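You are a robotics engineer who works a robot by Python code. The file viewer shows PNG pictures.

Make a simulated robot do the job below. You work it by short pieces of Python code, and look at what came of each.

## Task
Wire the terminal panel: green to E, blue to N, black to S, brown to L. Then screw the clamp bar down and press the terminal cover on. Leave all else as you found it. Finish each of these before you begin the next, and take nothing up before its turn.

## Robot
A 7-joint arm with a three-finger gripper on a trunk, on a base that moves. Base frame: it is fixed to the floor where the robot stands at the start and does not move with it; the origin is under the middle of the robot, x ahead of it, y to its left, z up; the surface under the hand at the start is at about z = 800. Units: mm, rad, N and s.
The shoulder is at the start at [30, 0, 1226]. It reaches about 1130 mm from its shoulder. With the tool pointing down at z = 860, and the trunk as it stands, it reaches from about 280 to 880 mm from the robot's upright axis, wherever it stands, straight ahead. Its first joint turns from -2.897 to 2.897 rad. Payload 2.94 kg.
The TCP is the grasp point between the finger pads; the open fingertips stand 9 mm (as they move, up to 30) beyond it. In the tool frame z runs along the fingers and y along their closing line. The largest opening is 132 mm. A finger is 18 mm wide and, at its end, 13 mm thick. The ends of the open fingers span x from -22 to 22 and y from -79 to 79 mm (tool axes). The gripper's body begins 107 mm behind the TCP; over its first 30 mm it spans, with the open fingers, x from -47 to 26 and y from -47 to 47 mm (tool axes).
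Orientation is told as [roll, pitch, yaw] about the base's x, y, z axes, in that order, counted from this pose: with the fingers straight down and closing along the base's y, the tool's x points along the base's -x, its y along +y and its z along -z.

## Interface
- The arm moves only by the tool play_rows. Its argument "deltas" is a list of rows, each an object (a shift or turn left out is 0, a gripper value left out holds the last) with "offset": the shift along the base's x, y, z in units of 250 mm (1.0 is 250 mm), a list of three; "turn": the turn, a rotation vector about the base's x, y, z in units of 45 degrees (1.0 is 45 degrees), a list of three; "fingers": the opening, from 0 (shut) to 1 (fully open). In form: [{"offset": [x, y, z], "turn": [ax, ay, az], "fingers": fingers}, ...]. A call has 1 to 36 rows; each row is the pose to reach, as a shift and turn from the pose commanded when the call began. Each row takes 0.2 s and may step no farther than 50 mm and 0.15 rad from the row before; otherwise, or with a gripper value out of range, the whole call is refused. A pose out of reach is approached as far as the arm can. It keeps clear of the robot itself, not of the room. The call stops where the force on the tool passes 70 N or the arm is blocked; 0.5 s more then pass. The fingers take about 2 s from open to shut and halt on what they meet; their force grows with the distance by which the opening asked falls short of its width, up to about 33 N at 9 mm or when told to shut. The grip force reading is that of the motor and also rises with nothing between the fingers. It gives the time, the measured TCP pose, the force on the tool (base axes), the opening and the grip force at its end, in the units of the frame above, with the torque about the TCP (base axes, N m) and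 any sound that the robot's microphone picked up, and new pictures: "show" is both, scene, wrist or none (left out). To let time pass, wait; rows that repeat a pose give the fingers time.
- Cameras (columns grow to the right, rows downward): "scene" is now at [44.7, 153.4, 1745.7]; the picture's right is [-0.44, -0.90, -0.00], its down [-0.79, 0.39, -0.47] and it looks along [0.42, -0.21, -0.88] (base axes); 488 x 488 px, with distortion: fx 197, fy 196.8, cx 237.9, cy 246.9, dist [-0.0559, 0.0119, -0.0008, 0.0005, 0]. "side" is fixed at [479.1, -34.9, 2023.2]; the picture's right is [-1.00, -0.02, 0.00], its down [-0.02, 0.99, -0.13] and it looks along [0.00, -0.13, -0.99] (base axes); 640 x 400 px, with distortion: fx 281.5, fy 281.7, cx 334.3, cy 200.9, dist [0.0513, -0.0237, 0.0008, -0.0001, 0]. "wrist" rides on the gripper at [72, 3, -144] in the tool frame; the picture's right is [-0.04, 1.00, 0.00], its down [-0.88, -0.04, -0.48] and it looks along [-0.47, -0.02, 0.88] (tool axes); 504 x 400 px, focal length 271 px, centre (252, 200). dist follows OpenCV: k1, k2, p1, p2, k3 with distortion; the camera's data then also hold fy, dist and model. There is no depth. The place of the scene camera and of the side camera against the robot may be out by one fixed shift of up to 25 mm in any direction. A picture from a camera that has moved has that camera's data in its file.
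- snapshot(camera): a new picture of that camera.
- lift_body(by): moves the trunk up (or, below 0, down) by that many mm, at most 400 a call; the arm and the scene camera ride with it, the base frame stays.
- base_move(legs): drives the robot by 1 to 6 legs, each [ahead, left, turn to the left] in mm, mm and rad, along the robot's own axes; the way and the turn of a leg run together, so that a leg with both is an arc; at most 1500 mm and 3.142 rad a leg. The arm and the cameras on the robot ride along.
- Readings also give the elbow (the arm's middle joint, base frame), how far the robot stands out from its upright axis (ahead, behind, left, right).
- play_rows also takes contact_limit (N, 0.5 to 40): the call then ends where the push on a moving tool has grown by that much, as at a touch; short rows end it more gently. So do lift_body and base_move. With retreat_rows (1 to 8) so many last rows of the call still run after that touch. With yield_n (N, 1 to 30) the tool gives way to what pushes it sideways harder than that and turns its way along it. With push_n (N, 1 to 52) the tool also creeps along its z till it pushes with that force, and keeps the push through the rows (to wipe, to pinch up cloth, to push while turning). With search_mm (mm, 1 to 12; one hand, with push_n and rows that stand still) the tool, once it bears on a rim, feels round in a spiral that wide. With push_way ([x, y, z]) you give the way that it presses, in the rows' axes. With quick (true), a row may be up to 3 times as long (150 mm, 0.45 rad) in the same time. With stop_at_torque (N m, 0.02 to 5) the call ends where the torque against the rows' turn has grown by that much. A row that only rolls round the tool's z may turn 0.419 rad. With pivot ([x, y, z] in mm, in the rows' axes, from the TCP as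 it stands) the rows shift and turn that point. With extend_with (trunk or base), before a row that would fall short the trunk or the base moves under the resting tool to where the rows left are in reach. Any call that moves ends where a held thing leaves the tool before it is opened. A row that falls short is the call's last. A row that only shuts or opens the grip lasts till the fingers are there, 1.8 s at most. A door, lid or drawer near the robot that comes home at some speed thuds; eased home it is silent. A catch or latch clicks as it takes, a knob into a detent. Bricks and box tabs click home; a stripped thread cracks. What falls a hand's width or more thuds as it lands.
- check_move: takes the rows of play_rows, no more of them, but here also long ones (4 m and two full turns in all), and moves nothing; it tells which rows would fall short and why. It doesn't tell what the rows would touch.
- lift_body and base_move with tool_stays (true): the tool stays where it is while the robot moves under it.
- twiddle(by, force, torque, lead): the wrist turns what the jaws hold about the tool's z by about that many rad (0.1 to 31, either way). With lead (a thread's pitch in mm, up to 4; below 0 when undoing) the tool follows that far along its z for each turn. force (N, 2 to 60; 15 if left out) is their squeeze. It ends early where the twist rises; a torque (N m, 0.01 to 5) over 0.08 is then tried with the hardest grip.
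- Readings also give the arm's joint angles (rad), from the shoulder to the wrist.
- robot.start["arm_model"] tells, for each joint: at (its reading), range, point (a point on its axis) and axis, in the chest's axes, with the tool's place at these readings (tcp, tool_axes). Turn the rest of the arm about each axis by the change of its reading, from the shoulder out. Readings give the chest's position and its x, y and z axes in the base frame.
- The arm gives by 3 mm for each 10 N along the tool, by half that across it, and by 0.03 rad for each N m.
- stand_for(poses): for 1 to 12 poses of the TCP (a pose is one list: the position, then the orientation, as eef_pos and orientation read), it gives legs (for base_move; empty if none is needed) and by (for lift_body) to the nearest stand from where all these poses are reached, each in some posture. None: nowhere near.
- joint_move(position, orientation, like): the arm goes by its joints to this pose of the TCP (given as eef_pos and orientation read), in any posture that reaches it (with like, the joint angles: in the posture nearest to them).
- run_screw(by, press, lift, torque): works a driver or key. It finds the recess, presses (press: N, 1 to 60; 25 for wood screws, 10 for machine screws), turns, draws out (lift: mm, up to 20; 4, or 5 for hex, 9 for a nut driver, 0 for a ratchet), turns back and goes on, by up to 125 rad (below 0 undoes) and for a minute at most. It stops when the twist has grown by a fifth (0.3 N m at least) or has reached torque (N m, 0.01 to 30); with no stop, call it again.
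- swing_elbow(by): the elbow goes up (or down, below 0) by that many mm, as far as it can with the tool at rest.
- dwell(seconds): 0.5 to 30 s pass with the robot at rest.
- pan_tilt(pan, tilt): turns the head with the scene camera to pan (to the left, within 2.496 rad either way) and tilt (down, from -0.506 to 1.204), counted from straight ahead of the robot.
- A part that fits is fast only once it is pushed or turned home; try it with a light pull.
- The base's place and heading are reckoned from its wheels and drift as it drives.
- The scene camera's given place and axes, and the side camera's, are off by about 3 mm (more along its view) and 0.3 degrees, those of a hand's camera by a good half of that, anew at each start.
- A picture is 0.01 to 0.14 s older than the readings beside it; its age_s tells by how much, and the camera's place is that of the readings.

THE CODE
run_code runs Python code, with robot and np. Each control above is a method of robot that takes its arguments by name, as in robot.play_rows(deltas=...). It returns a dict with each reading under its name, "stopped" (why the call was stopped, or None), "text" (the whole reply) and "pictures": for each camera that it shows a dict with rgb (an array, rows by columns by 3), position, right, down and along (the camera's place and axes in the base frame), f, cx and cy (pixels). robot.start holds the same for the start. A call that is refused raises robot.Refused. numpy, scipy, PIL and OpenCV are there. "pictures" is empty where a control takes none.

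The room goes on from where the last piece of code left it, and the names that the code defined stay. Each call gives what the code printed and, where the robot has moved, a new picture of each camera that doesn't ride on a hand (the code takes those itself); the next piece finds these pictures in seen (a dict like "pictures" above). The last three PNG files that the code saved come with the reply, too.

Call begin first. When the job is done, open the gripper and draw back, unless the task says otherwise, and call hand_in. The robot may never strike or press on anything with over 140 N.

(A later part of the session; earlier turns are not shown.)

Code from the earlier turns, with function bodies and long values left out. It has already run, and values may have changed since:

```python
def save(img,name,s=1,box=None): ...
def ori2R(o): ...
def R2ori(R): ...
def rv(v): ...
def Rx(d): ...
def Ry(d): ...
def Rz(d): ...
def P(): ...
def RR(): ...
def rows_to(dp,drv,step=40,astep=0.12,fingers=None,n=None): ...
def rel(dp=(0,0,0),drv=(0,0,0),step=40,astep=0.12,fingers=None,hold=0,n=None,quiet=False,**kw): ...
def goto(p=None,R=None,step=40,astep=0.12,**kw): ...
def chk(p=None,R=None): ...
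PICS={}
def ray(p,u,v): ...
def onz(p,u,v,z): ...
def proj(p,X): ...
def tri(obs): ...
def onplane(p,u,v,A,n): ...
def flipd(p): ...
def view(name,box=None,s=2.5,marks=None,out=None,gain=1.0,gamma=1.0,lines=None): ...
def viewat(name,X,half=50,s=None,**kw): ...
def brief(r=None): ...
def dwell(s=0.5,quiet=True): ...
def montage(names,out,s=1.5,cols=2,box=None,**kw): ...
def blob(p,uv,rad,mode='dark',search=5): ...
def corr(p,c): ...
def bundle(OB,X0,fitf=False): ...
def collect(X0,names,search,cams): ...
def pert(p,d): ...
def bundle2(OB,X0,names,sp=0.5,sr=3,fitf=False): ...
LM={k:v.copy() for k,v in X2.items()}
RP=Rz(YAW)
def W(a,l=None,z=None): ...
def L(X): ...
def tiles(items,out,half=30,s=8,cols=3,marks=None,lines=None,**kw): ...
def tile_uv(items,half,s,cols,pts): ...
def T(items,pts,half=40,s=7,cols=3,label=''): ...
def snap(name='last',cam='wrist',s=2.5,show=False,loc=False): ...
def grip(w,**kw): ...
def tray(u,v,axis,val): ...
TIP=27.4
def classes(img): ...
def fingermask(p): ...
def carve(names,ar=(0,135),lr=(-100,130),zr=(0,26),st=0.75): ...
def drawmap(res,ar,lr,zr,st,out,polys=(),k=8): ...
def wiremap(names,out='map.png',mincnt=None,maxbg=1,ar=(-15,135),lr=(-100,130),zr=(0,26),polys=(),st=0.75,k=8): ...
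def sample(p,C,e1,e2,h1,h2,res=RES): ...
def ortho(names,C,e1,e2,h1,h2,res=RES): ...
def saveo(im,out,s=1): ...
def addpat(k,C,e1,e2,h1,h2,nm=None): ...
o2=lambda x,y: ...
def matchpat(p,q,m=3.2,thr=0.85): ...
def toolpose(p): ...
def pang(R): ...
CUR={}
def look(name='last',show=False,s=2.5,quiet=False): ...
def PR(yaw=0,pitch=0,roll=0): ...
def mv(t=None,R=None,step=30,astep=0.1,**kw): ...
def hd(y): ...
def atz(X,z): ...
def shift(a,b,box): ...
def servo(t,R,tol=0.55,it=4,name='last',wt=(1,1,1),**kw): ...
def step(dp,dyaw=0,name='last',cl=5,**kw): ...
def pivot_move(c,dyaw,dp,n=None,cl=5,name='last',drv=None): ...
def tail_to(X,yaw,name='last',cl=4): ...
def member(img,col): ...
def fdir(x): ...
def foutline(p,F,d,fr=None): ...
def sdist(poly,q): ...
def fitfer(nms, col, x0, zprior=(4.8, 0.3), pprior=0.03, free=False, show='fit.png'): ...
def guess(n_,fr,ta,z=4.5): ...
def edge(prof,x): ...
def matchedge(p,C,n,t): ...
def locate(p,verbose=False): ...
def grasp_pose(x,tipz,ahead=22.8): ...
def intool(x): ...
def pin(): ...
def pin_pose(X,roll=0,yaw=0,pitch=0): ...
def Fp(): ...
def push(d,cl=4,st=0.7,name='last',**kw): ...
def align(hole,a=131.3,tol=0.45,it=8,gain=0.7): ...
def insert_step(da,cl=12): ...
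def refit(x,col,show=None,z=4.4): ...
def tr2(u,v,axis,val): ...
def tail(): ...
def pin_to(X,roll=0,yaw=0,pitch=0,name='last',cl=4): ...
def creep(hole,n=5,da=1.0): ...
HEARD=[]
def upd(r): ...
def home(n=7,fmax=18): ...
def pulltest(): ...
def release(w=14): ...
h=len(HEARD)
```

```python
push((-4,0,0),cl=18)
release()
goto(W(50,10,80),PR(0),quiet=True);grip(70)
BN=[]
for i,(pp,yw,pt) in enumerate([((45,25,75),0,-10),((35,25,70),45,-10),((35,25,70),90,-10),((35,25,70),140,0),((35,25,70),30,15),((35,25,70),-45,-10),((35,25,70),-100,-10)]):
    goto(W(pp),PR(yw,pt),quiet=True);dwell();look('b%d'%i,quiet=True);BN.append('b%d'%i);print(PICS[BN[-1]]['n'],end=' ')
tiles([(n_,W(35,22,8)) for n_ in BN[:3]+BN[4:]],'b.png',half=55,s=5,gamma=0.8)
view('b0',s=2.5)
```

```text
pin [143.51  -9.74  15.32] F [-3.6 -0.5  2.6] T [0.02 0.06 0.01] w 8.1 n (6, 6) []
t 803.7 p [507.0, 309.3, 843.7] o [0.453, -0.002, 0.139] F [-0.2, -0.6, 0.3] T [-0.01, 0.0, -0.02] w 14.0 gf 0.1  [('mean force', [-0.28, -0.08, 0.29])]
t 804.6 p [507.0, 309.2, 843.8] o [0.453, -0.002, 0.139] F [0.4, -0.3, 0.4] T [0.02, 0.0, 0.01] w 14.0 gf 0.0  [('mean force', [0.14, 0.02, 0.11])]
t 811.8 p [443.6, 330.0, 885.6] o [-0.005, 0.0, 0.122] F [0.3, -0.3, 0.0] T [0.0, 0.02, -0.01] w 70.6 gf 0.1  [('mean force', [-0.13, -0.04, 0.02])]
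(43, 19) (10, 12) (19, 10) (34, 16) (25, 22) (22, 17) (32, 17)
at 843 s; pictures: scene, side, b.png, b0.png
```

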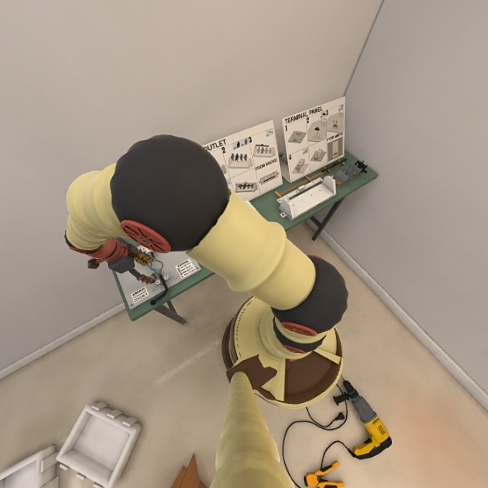

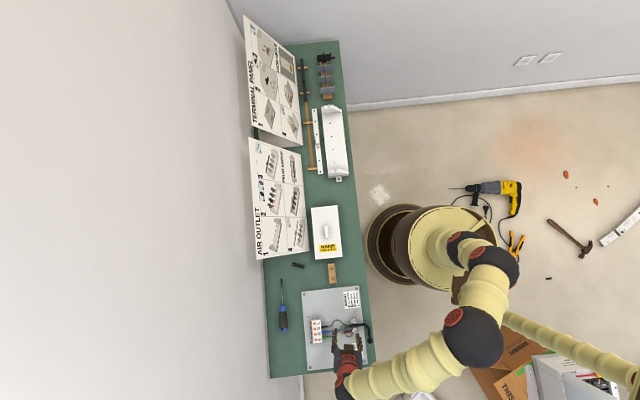

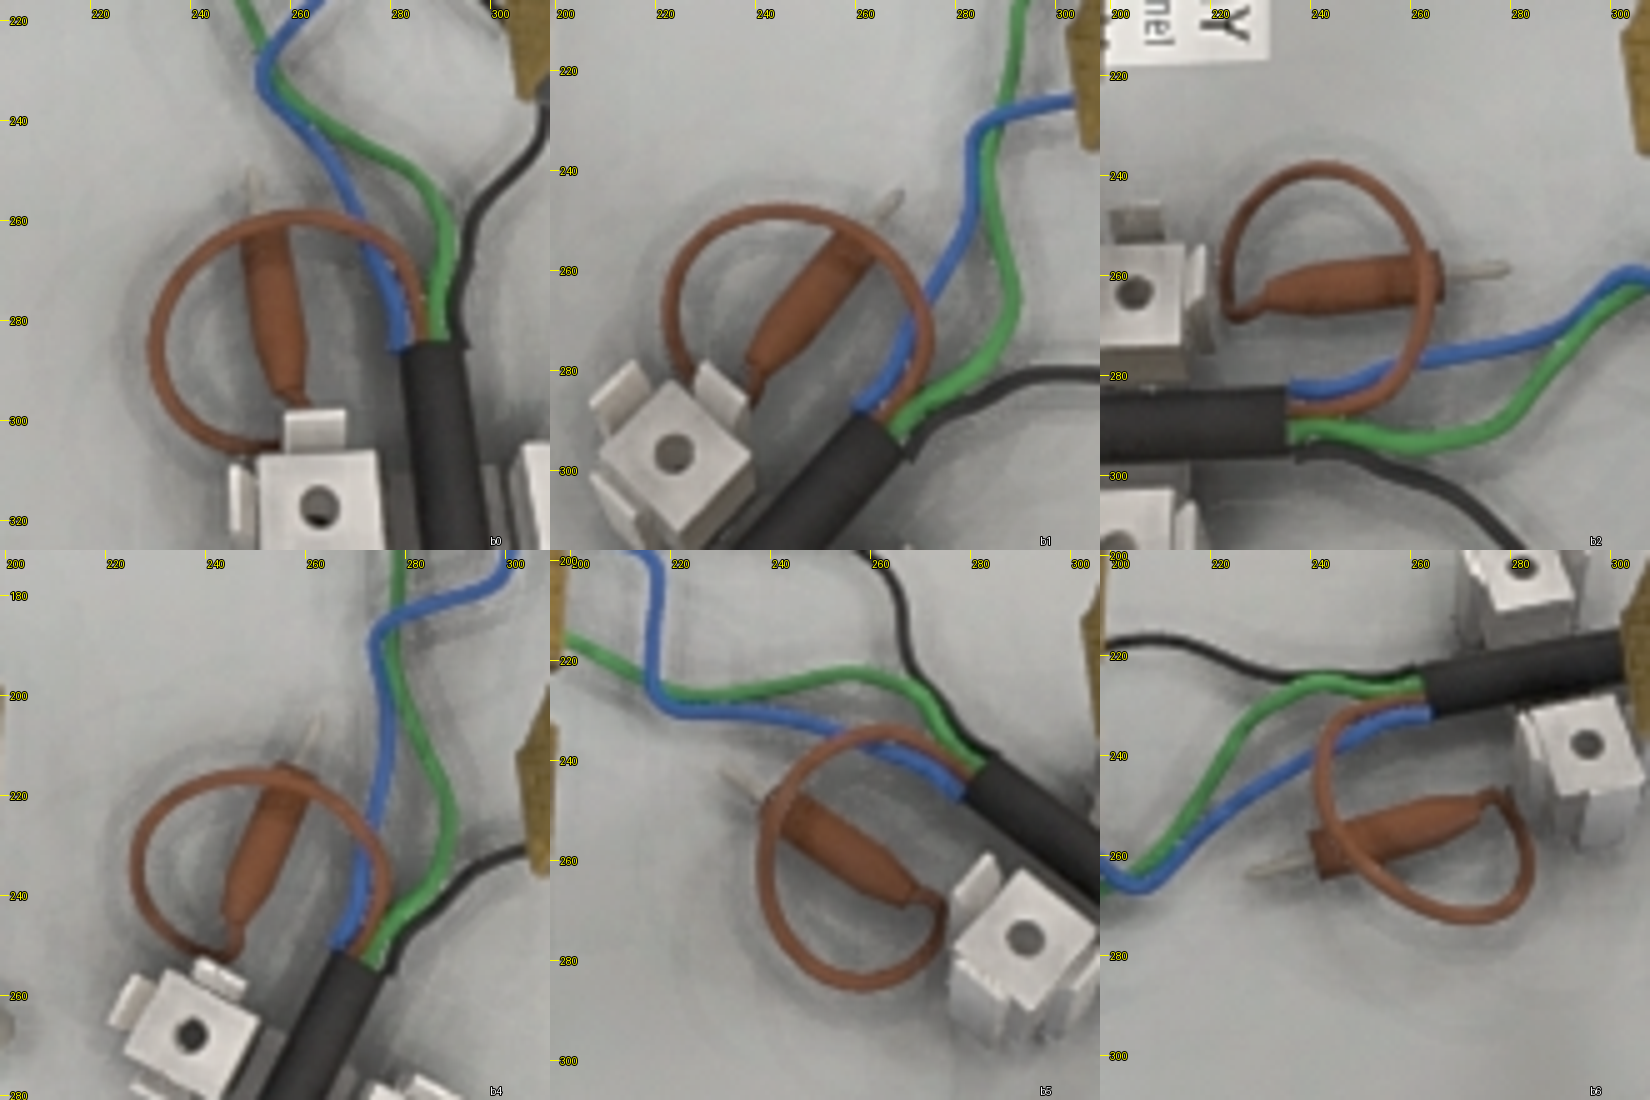

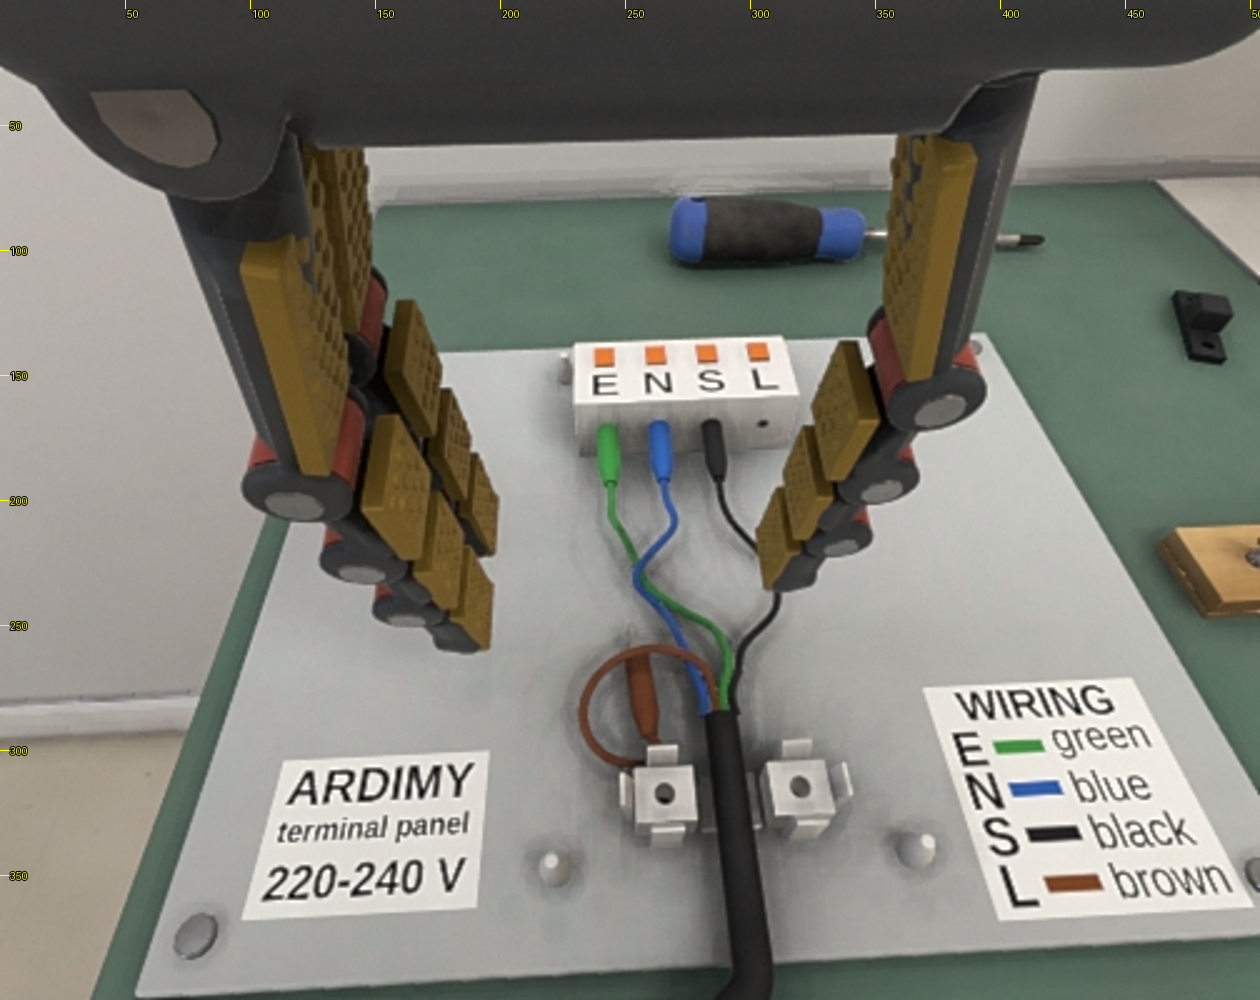

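```python
VB=wiremap(BN,ar=(-15,85),lr=(-30,65),st=0.5,mincnt=5,maxbg=0,k=9)
B=VB['brown']
cen=np.array([27,22.])
ang=np.degrees(np.arctan2(B[:,1]-cen[1],B[:,0]-cen[0]));rad=np.hypot(B[:,0]-cen[0],B[:,1]-cen[1])
for a0 in range(-90,181,15):
    m=(abs(ang-a0)<5)&(rad>11)
    if a0 in(0,): m&=B[:,2]>10
    if m.sum(): print(a0,np.median(B[m],0).round(1),m.sum())
xr=fitfer(['b2','b3','b6','b4'],'brown',[45,22.5,4.4,np.radians(5),0],zprior=(4.4,1),pprior=0.1,show='b.png')
```

```text
-90 [27.5  1.5  9.5] 35
-75 [32.5  1.5 10. ] 290
-60 [37.5  4.  10.5] 323
-45 [40.  9. 12.] 303
-30 [41.5 14.  12.5] 460
-15 [42.  18.5 11.5] 734
0 [41.5 22.  12.5] 350
15 [41.  25.5  6. ] 1231
30 [39.5 29.  13. ] 229
45 [37.  32.  13.5] 236
60 [34.5 35.  13. ] 188
75 [31.  37.5 11.5] 177
90 [27.  39.5 10. ] 177
105 [22.5 39.5  8. ] 176
120 [18. 38.  6.] 227
135 [14.5 34.5  4. ] 228
150 [12.5 30.5  2.5] 222
165 [11.5 27.5  2. ] 15
brown front [44.67 23.11  5.25] heading 5.0 pitch -0.8 [] cost 0.17
at 843 s; pictures: map.png, b.png
```

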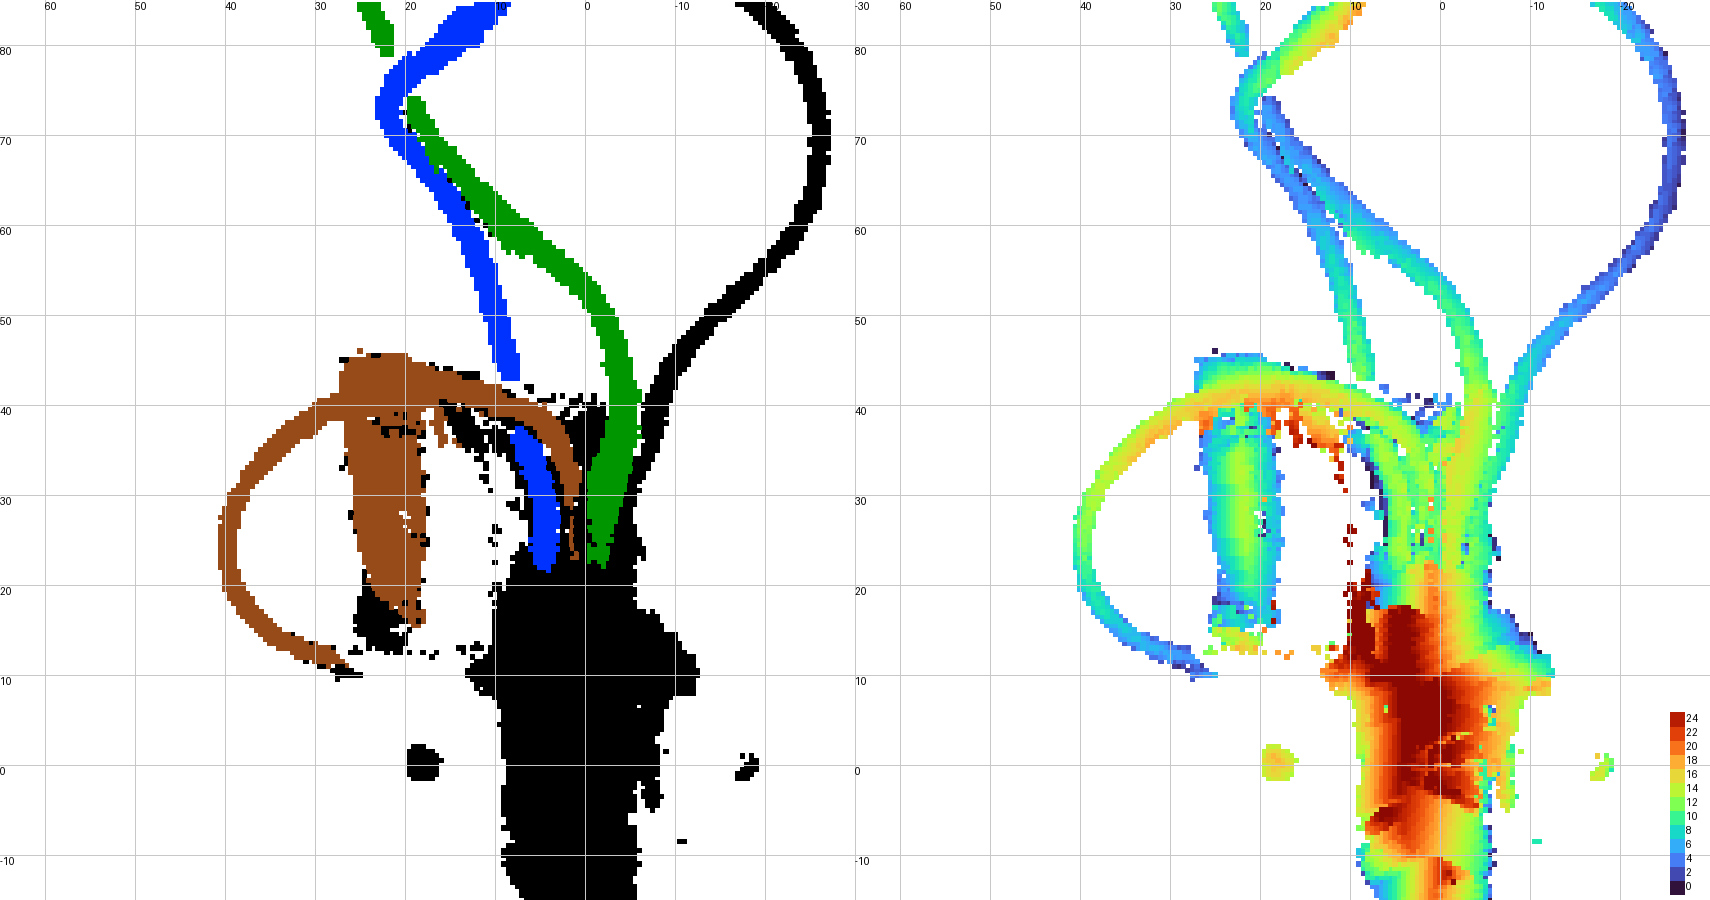

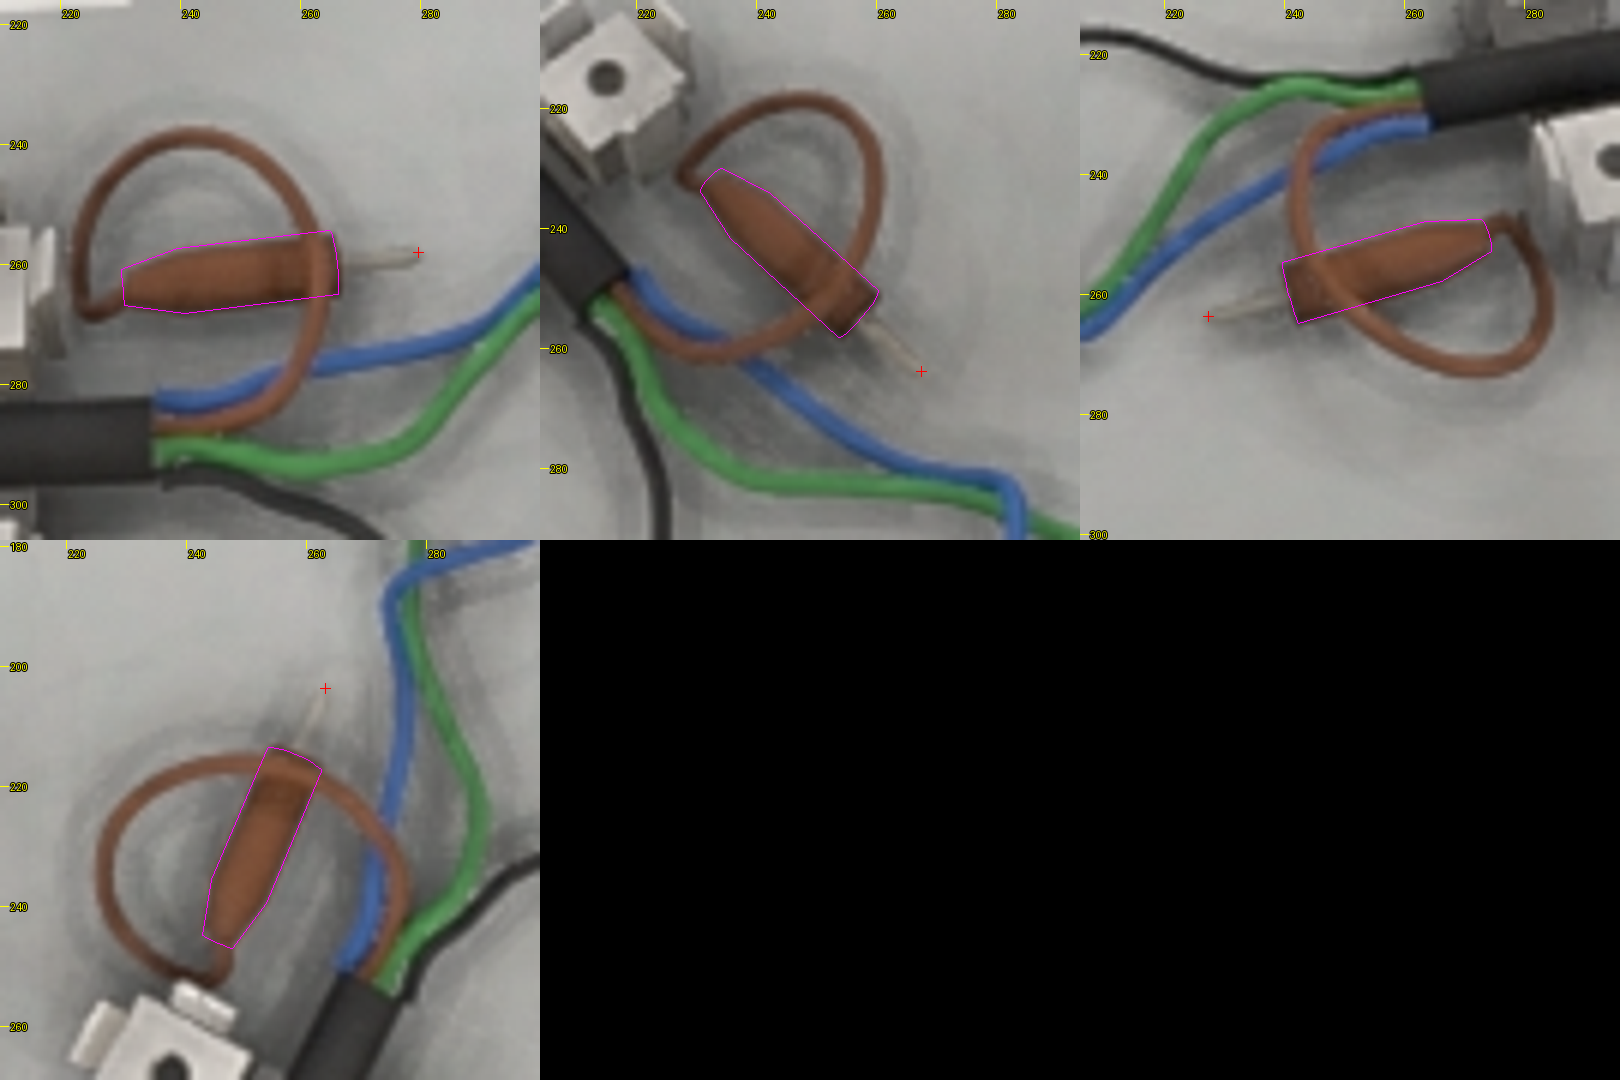

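```python
grip(9.5)
look(quiet=True)
cpt=W(33.25+0.64*0.7,34.25+0.77*0.7,0)
mv(atz(cpt,TIP+35),PR(-40),quiet=True);dwell();look(quiet=True)
servo(atz(cpt,TIP+18),PR(-40),step=4,contact_limit=3,it=3)
view('last',(180,180,330,310),6,out='a.png',gamma=0.7)
r=mv(atz(cpt,TIP+10),None,step=1.5,contact_limit=2.5);dwell(0.5,False);look('v1')
view('v1',(180,180,330,310),6,out='b.png',gamma=0.7)
```

```text
t 847.7 p [429.7, 345.2, 878.9] o [-0.005, -0.176, -1.622] F [0.6, -0.3, -0.3] T [-0.01, -0.02, -0.01] w 8.6 gf 0.5  [('mean force', [-0.04, -0.16, 0.14])]
servo 3 TCP [34.36 34.92 45.05] err [ 0.66  0.13 -0.35] rpy [ 3.000e-02  1.200e-01 -4.018e+01] n (36, 22) F [-0.23, -0.17, -0.09]
t 865.5 p [424.1, 354.9, 843.8] o [0.0, 0.003, -0.582] F [1.4, 0.3, 0.2] T [0.0, 0.0, -0.01] w 8.6 gf 0.1  
t 866.5 p [424.6, 354.9, 844.0] o [0.002, 0.003, -0.582] F [0.6, 0.2, -0.4] T [-0.01, 0.01, -0.04] w 8.6 gf 0.1  [('mean force', [0.05, 0.13, 0.44])]
v1 TCP(panel) [32.56 34.52 37.58] rpy [ 4.000e-02  1.300e-01 -4.018e+01] n (36, 21) rms 0.06 | read [33.3 34.9 37.9]
at 868 s; pictures: scene, side, a.png, b.png
```

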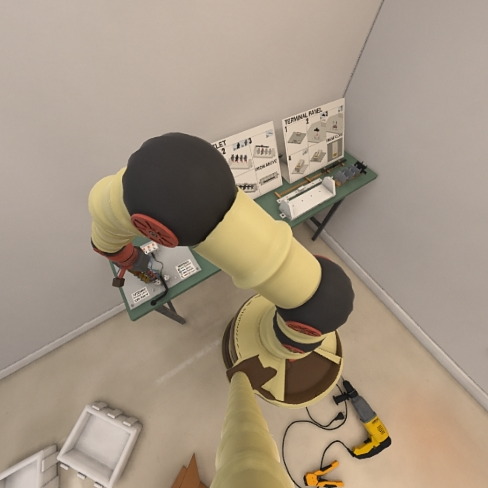

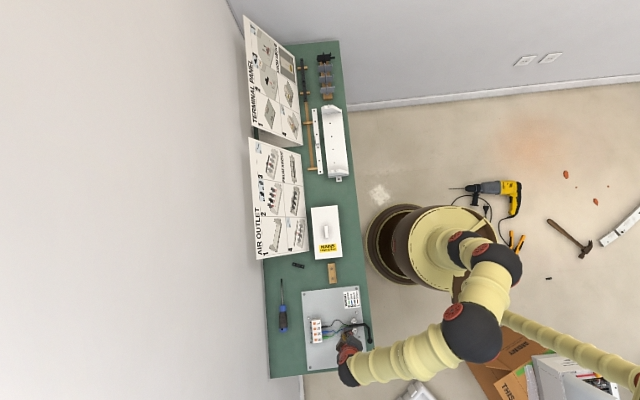

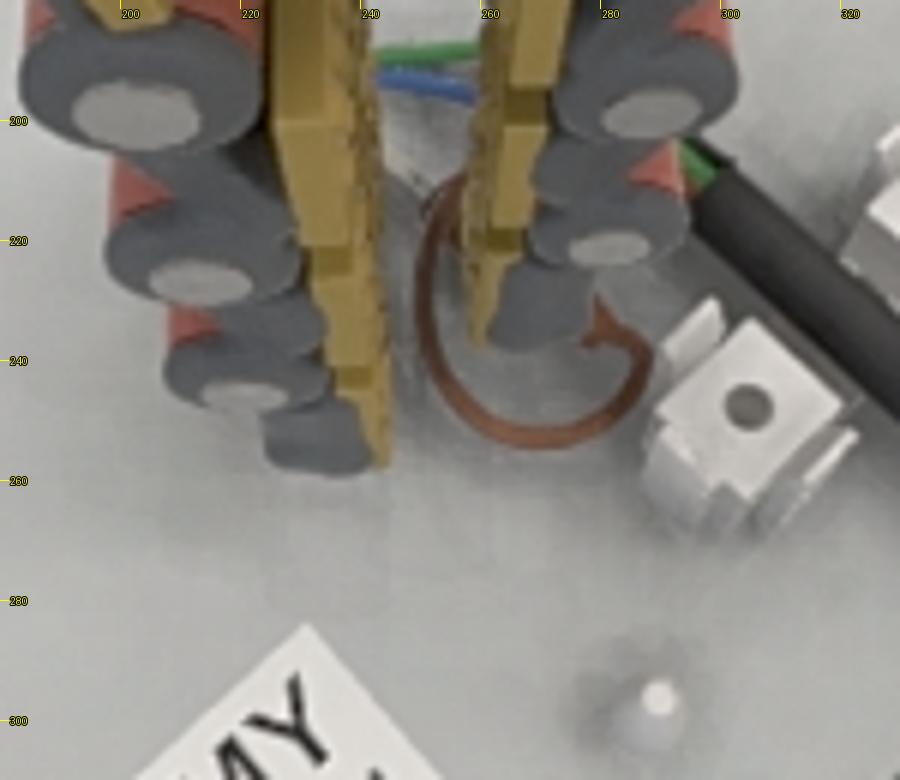

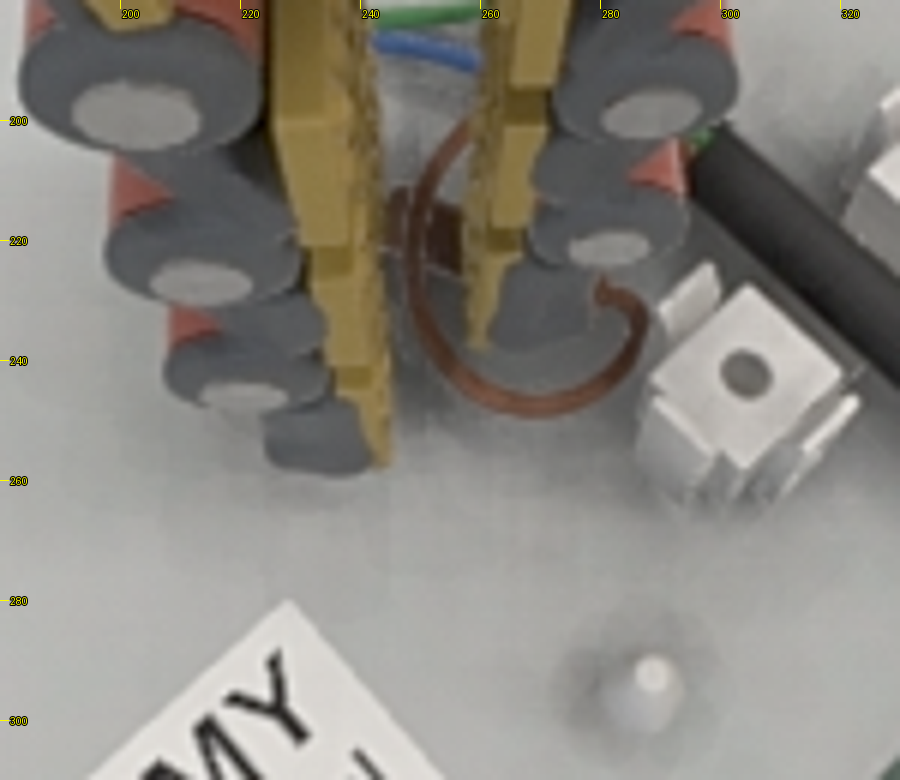

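```python
grip(2.5);dwell(0.7,False);look('v1')
view('v1',(180,180,330,310),6,out='b.png',gamma=0.7)
```

```text
t 871.5 p [424.4, 354.7, 842.4] o [0.0, 0.003, -0.582] F [-0.2, 0.6, 0.2] T [0.0, -0.01, -0.03] w 0.9 gf 27.9  [('mean force', [-0.11, -0.14, -0.04])]
t 872.7 p [424.4, 354.8, 842.4] o [0.0, 0.003, -0.582] F [-0.4, 0.3, 0.4] T [0.0, 0.01, 0.0] w 0.2 gf 33.0  [('mean force', [-0.19, -0.2, -0.31])]
v1 TCP(panel) [33.01 34.47 37.77] rpy [ -0.06   0.14 -40.18] n (33, 21) rms 0.06 | read [33.1 34.8 36.3]
at 874 s; pictures: scene, side, b.png
```

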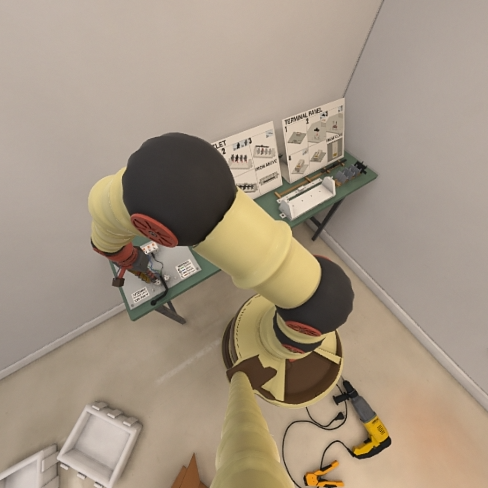

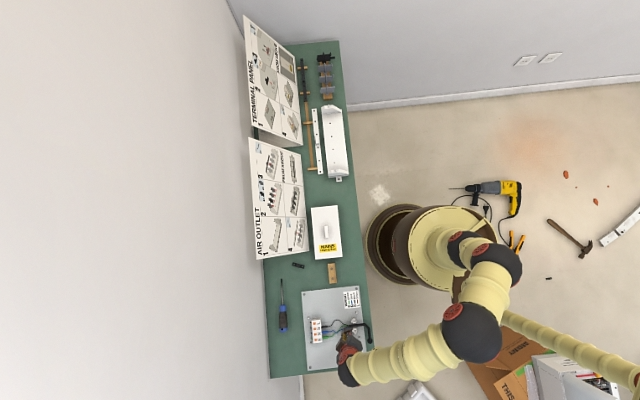

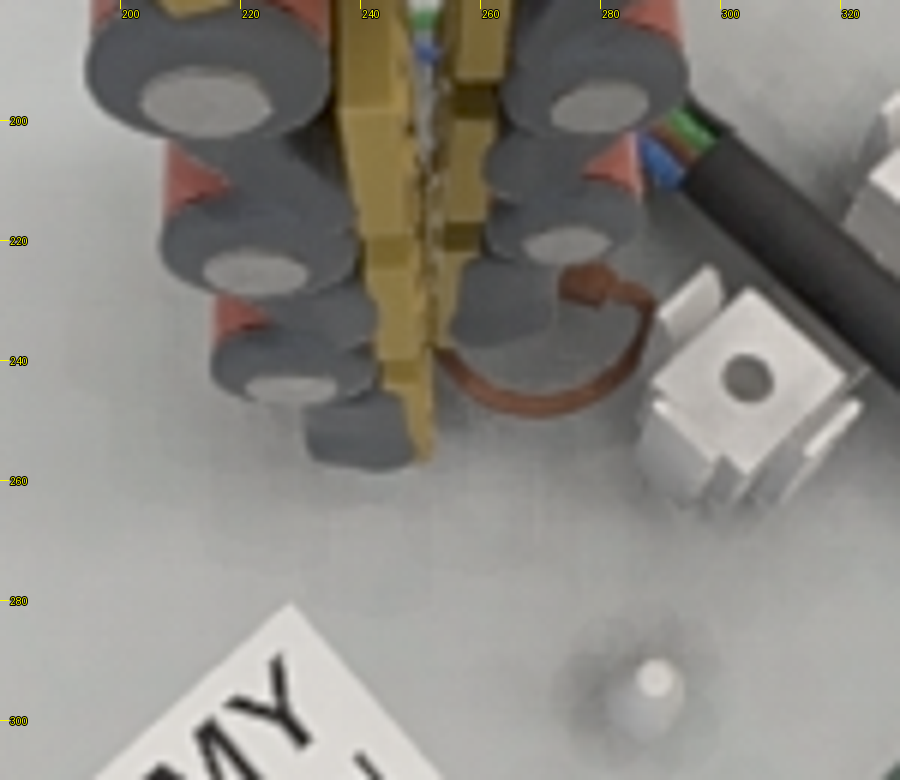

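```python
step(RP@np.array([5,5,3]),name='v2',cl=3)
montage(['v1','v2'],'a.png',s=5,box=(180,180,330,310),gamma=0.7)
```

```text
t 878.5 p [427.9, 357.5, 845.7] o [-0.004, 0.003, -0.583] F [-0.9, -2.7, -0.7] T [-0.05, -0.01, 0.0] w 0.2 gf 32.3 STOP stopped in row 4: the force on the tool changed by as much as was asked; the commanded pose now lies on the row's line, as far along as the tool got [('stopped in row 4', "the force on the tool changed by as much as was asked; the commanded pose now lies on the row's line, as far along as the tool got")]
v2 TCP [36.5 37.9 39.8] rpy [ -0.2   0.1 -40.2] F(panel) [-1.  -2.2 -0.6] w 0.2 gf 33.0 n (35, 23)
at 881 s; pictures: scene, side, a.png
```

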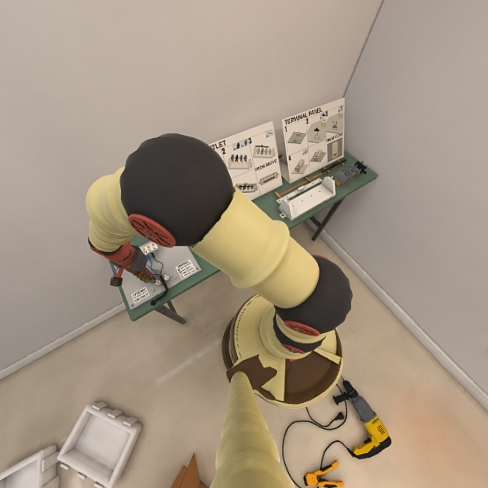

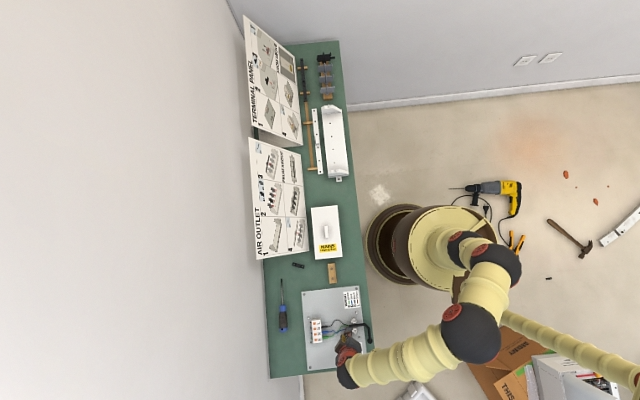

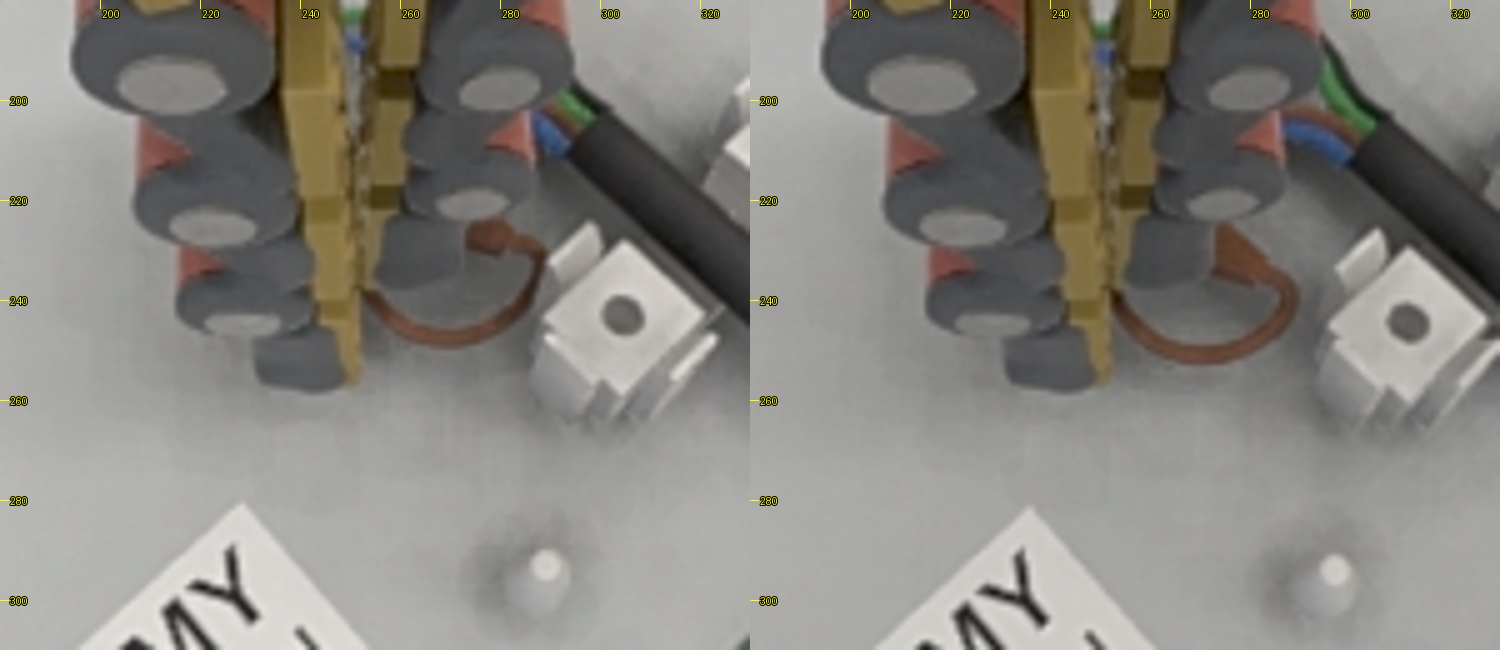

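```python
c_=CUR['t']+CUR['R']@np.array([-9,0,25.])
pivot_move(c_,-35,RP@np.array([-0.5,-0.5,0]),name='s1',cl=3)
pivot_move(c_,-35,RP@np.array([-4,3,0]),name='s2',cl=3)
montage(['s1','s2'],'a.png',s=4,box=(160,160,370,340),gamma=0.7)
```

```text
s1 TCP [41.3 40.7 40.8] rpy [ -0.3  -0.2 -75.2] F(panel) [ 0.4 -0.1 -0. ] w 0.2 n (24, 15) q7 1.927
s2 TCP [41.1 42.7 41. ] rpy [-1.000e-01 -4.000e-01 -1.099e+02] F(panel) [ 0.3 -1.  -0.1] w 0.2 n (29, 18) q7 2.539
at 893 s; pictures: scene, side, a.png
```

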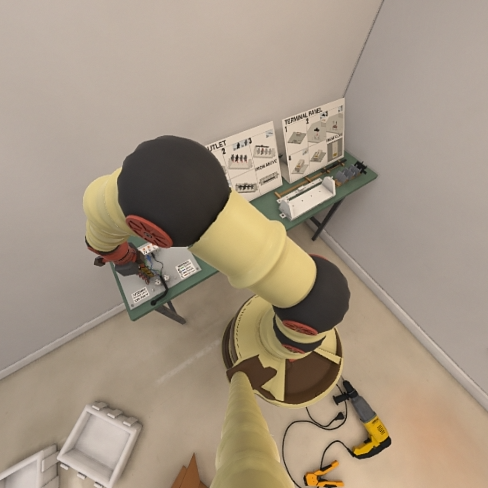

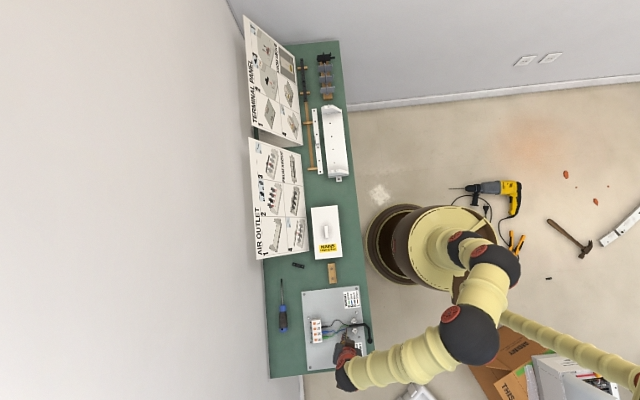

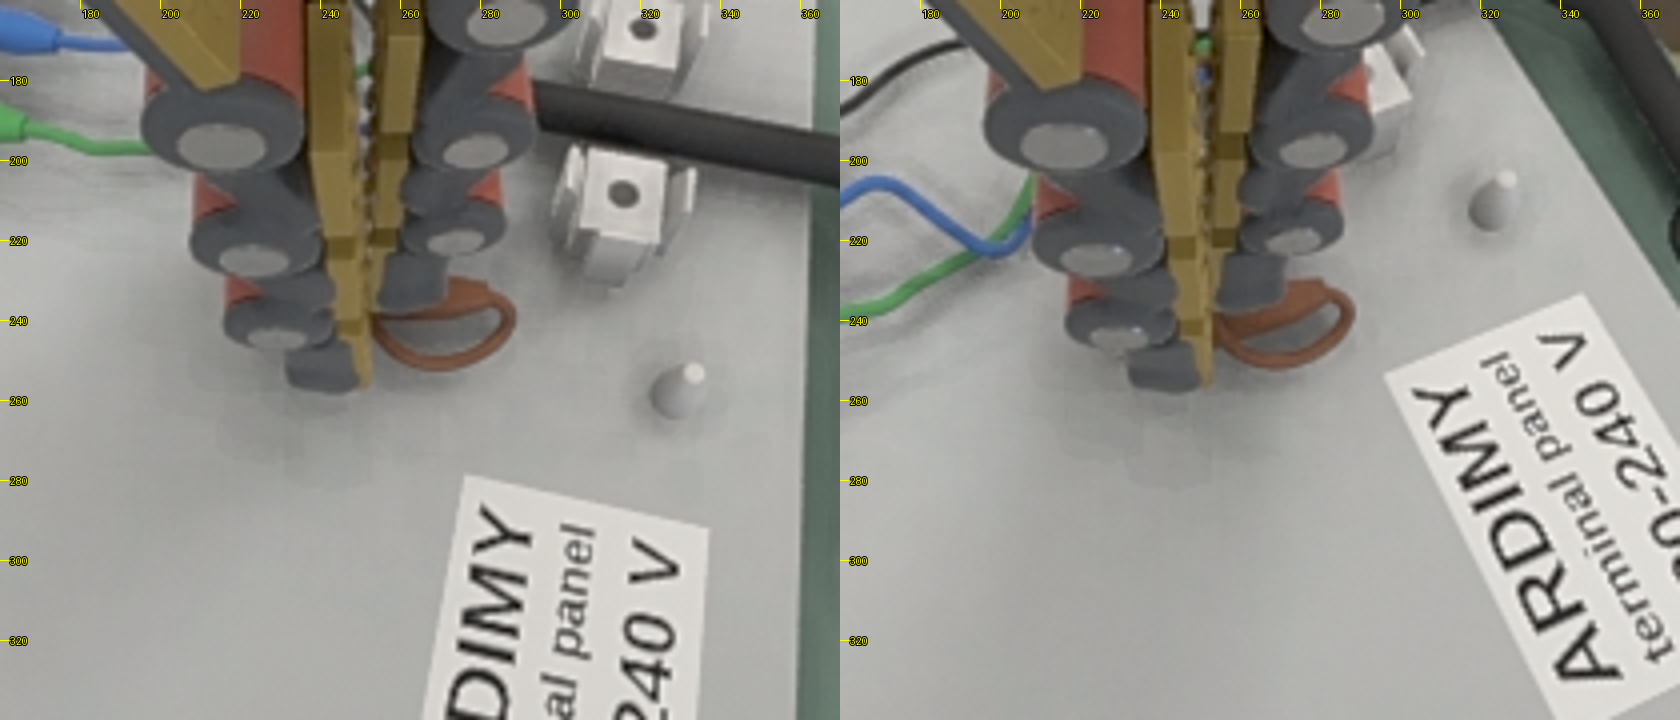

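```python
grip(10);rel([0,0,30],step=4,contact_limit=3,quiet=True);grip(70)
BN=[]
for i,(pp,yw,pt) in enumerate([((35,50,70),-100,-10),((35,50,70),-45,-5),((40,50,70),0,-10),((35,50,70),50,0),((35,50,70),110,0)]):
    goto(W(pp),PR(yw,pt),quiet=True);dwell();look('b%d'%i,quiet=True);BN.append('b%d'%i);print(PICS[BN[-1]]['n'],end=' ')
tiles([(n_,W(35,42,8)) for n_ in BN],'b.png',half=55,s=5,gamma=0.8)
VB=wiremap(BN,ar=(-15,85),lr=(-15,85),st=0.5,mincnt=4,maxbg=0,k=9)
```

```text
t 896.6 p [432.0, 364.3, 846.8] o [-0.001, 0.002, -1.798] F [0.2, 0.1, 0.7] T [0.03, 0.01, 0.0] w 9.9 gf 0.4  [('mean force', [-0.15, -0.31, -0.02])]
t 900.8 p [431.6, 364.4, 876.3] o [-0.003, -0.002, -1.8] F [-0.2, -0.7, 0.3] T [-0.04, 0.04, -0.02] w 69.5 gf 0.1  [('mean force', [-0.04, 0.06, -0.2])]
(32, 17) (30, 26) (39, 15) (11, 14) (18, 15)
at 923 s; pictures: scene, side, b.png, map.png
```

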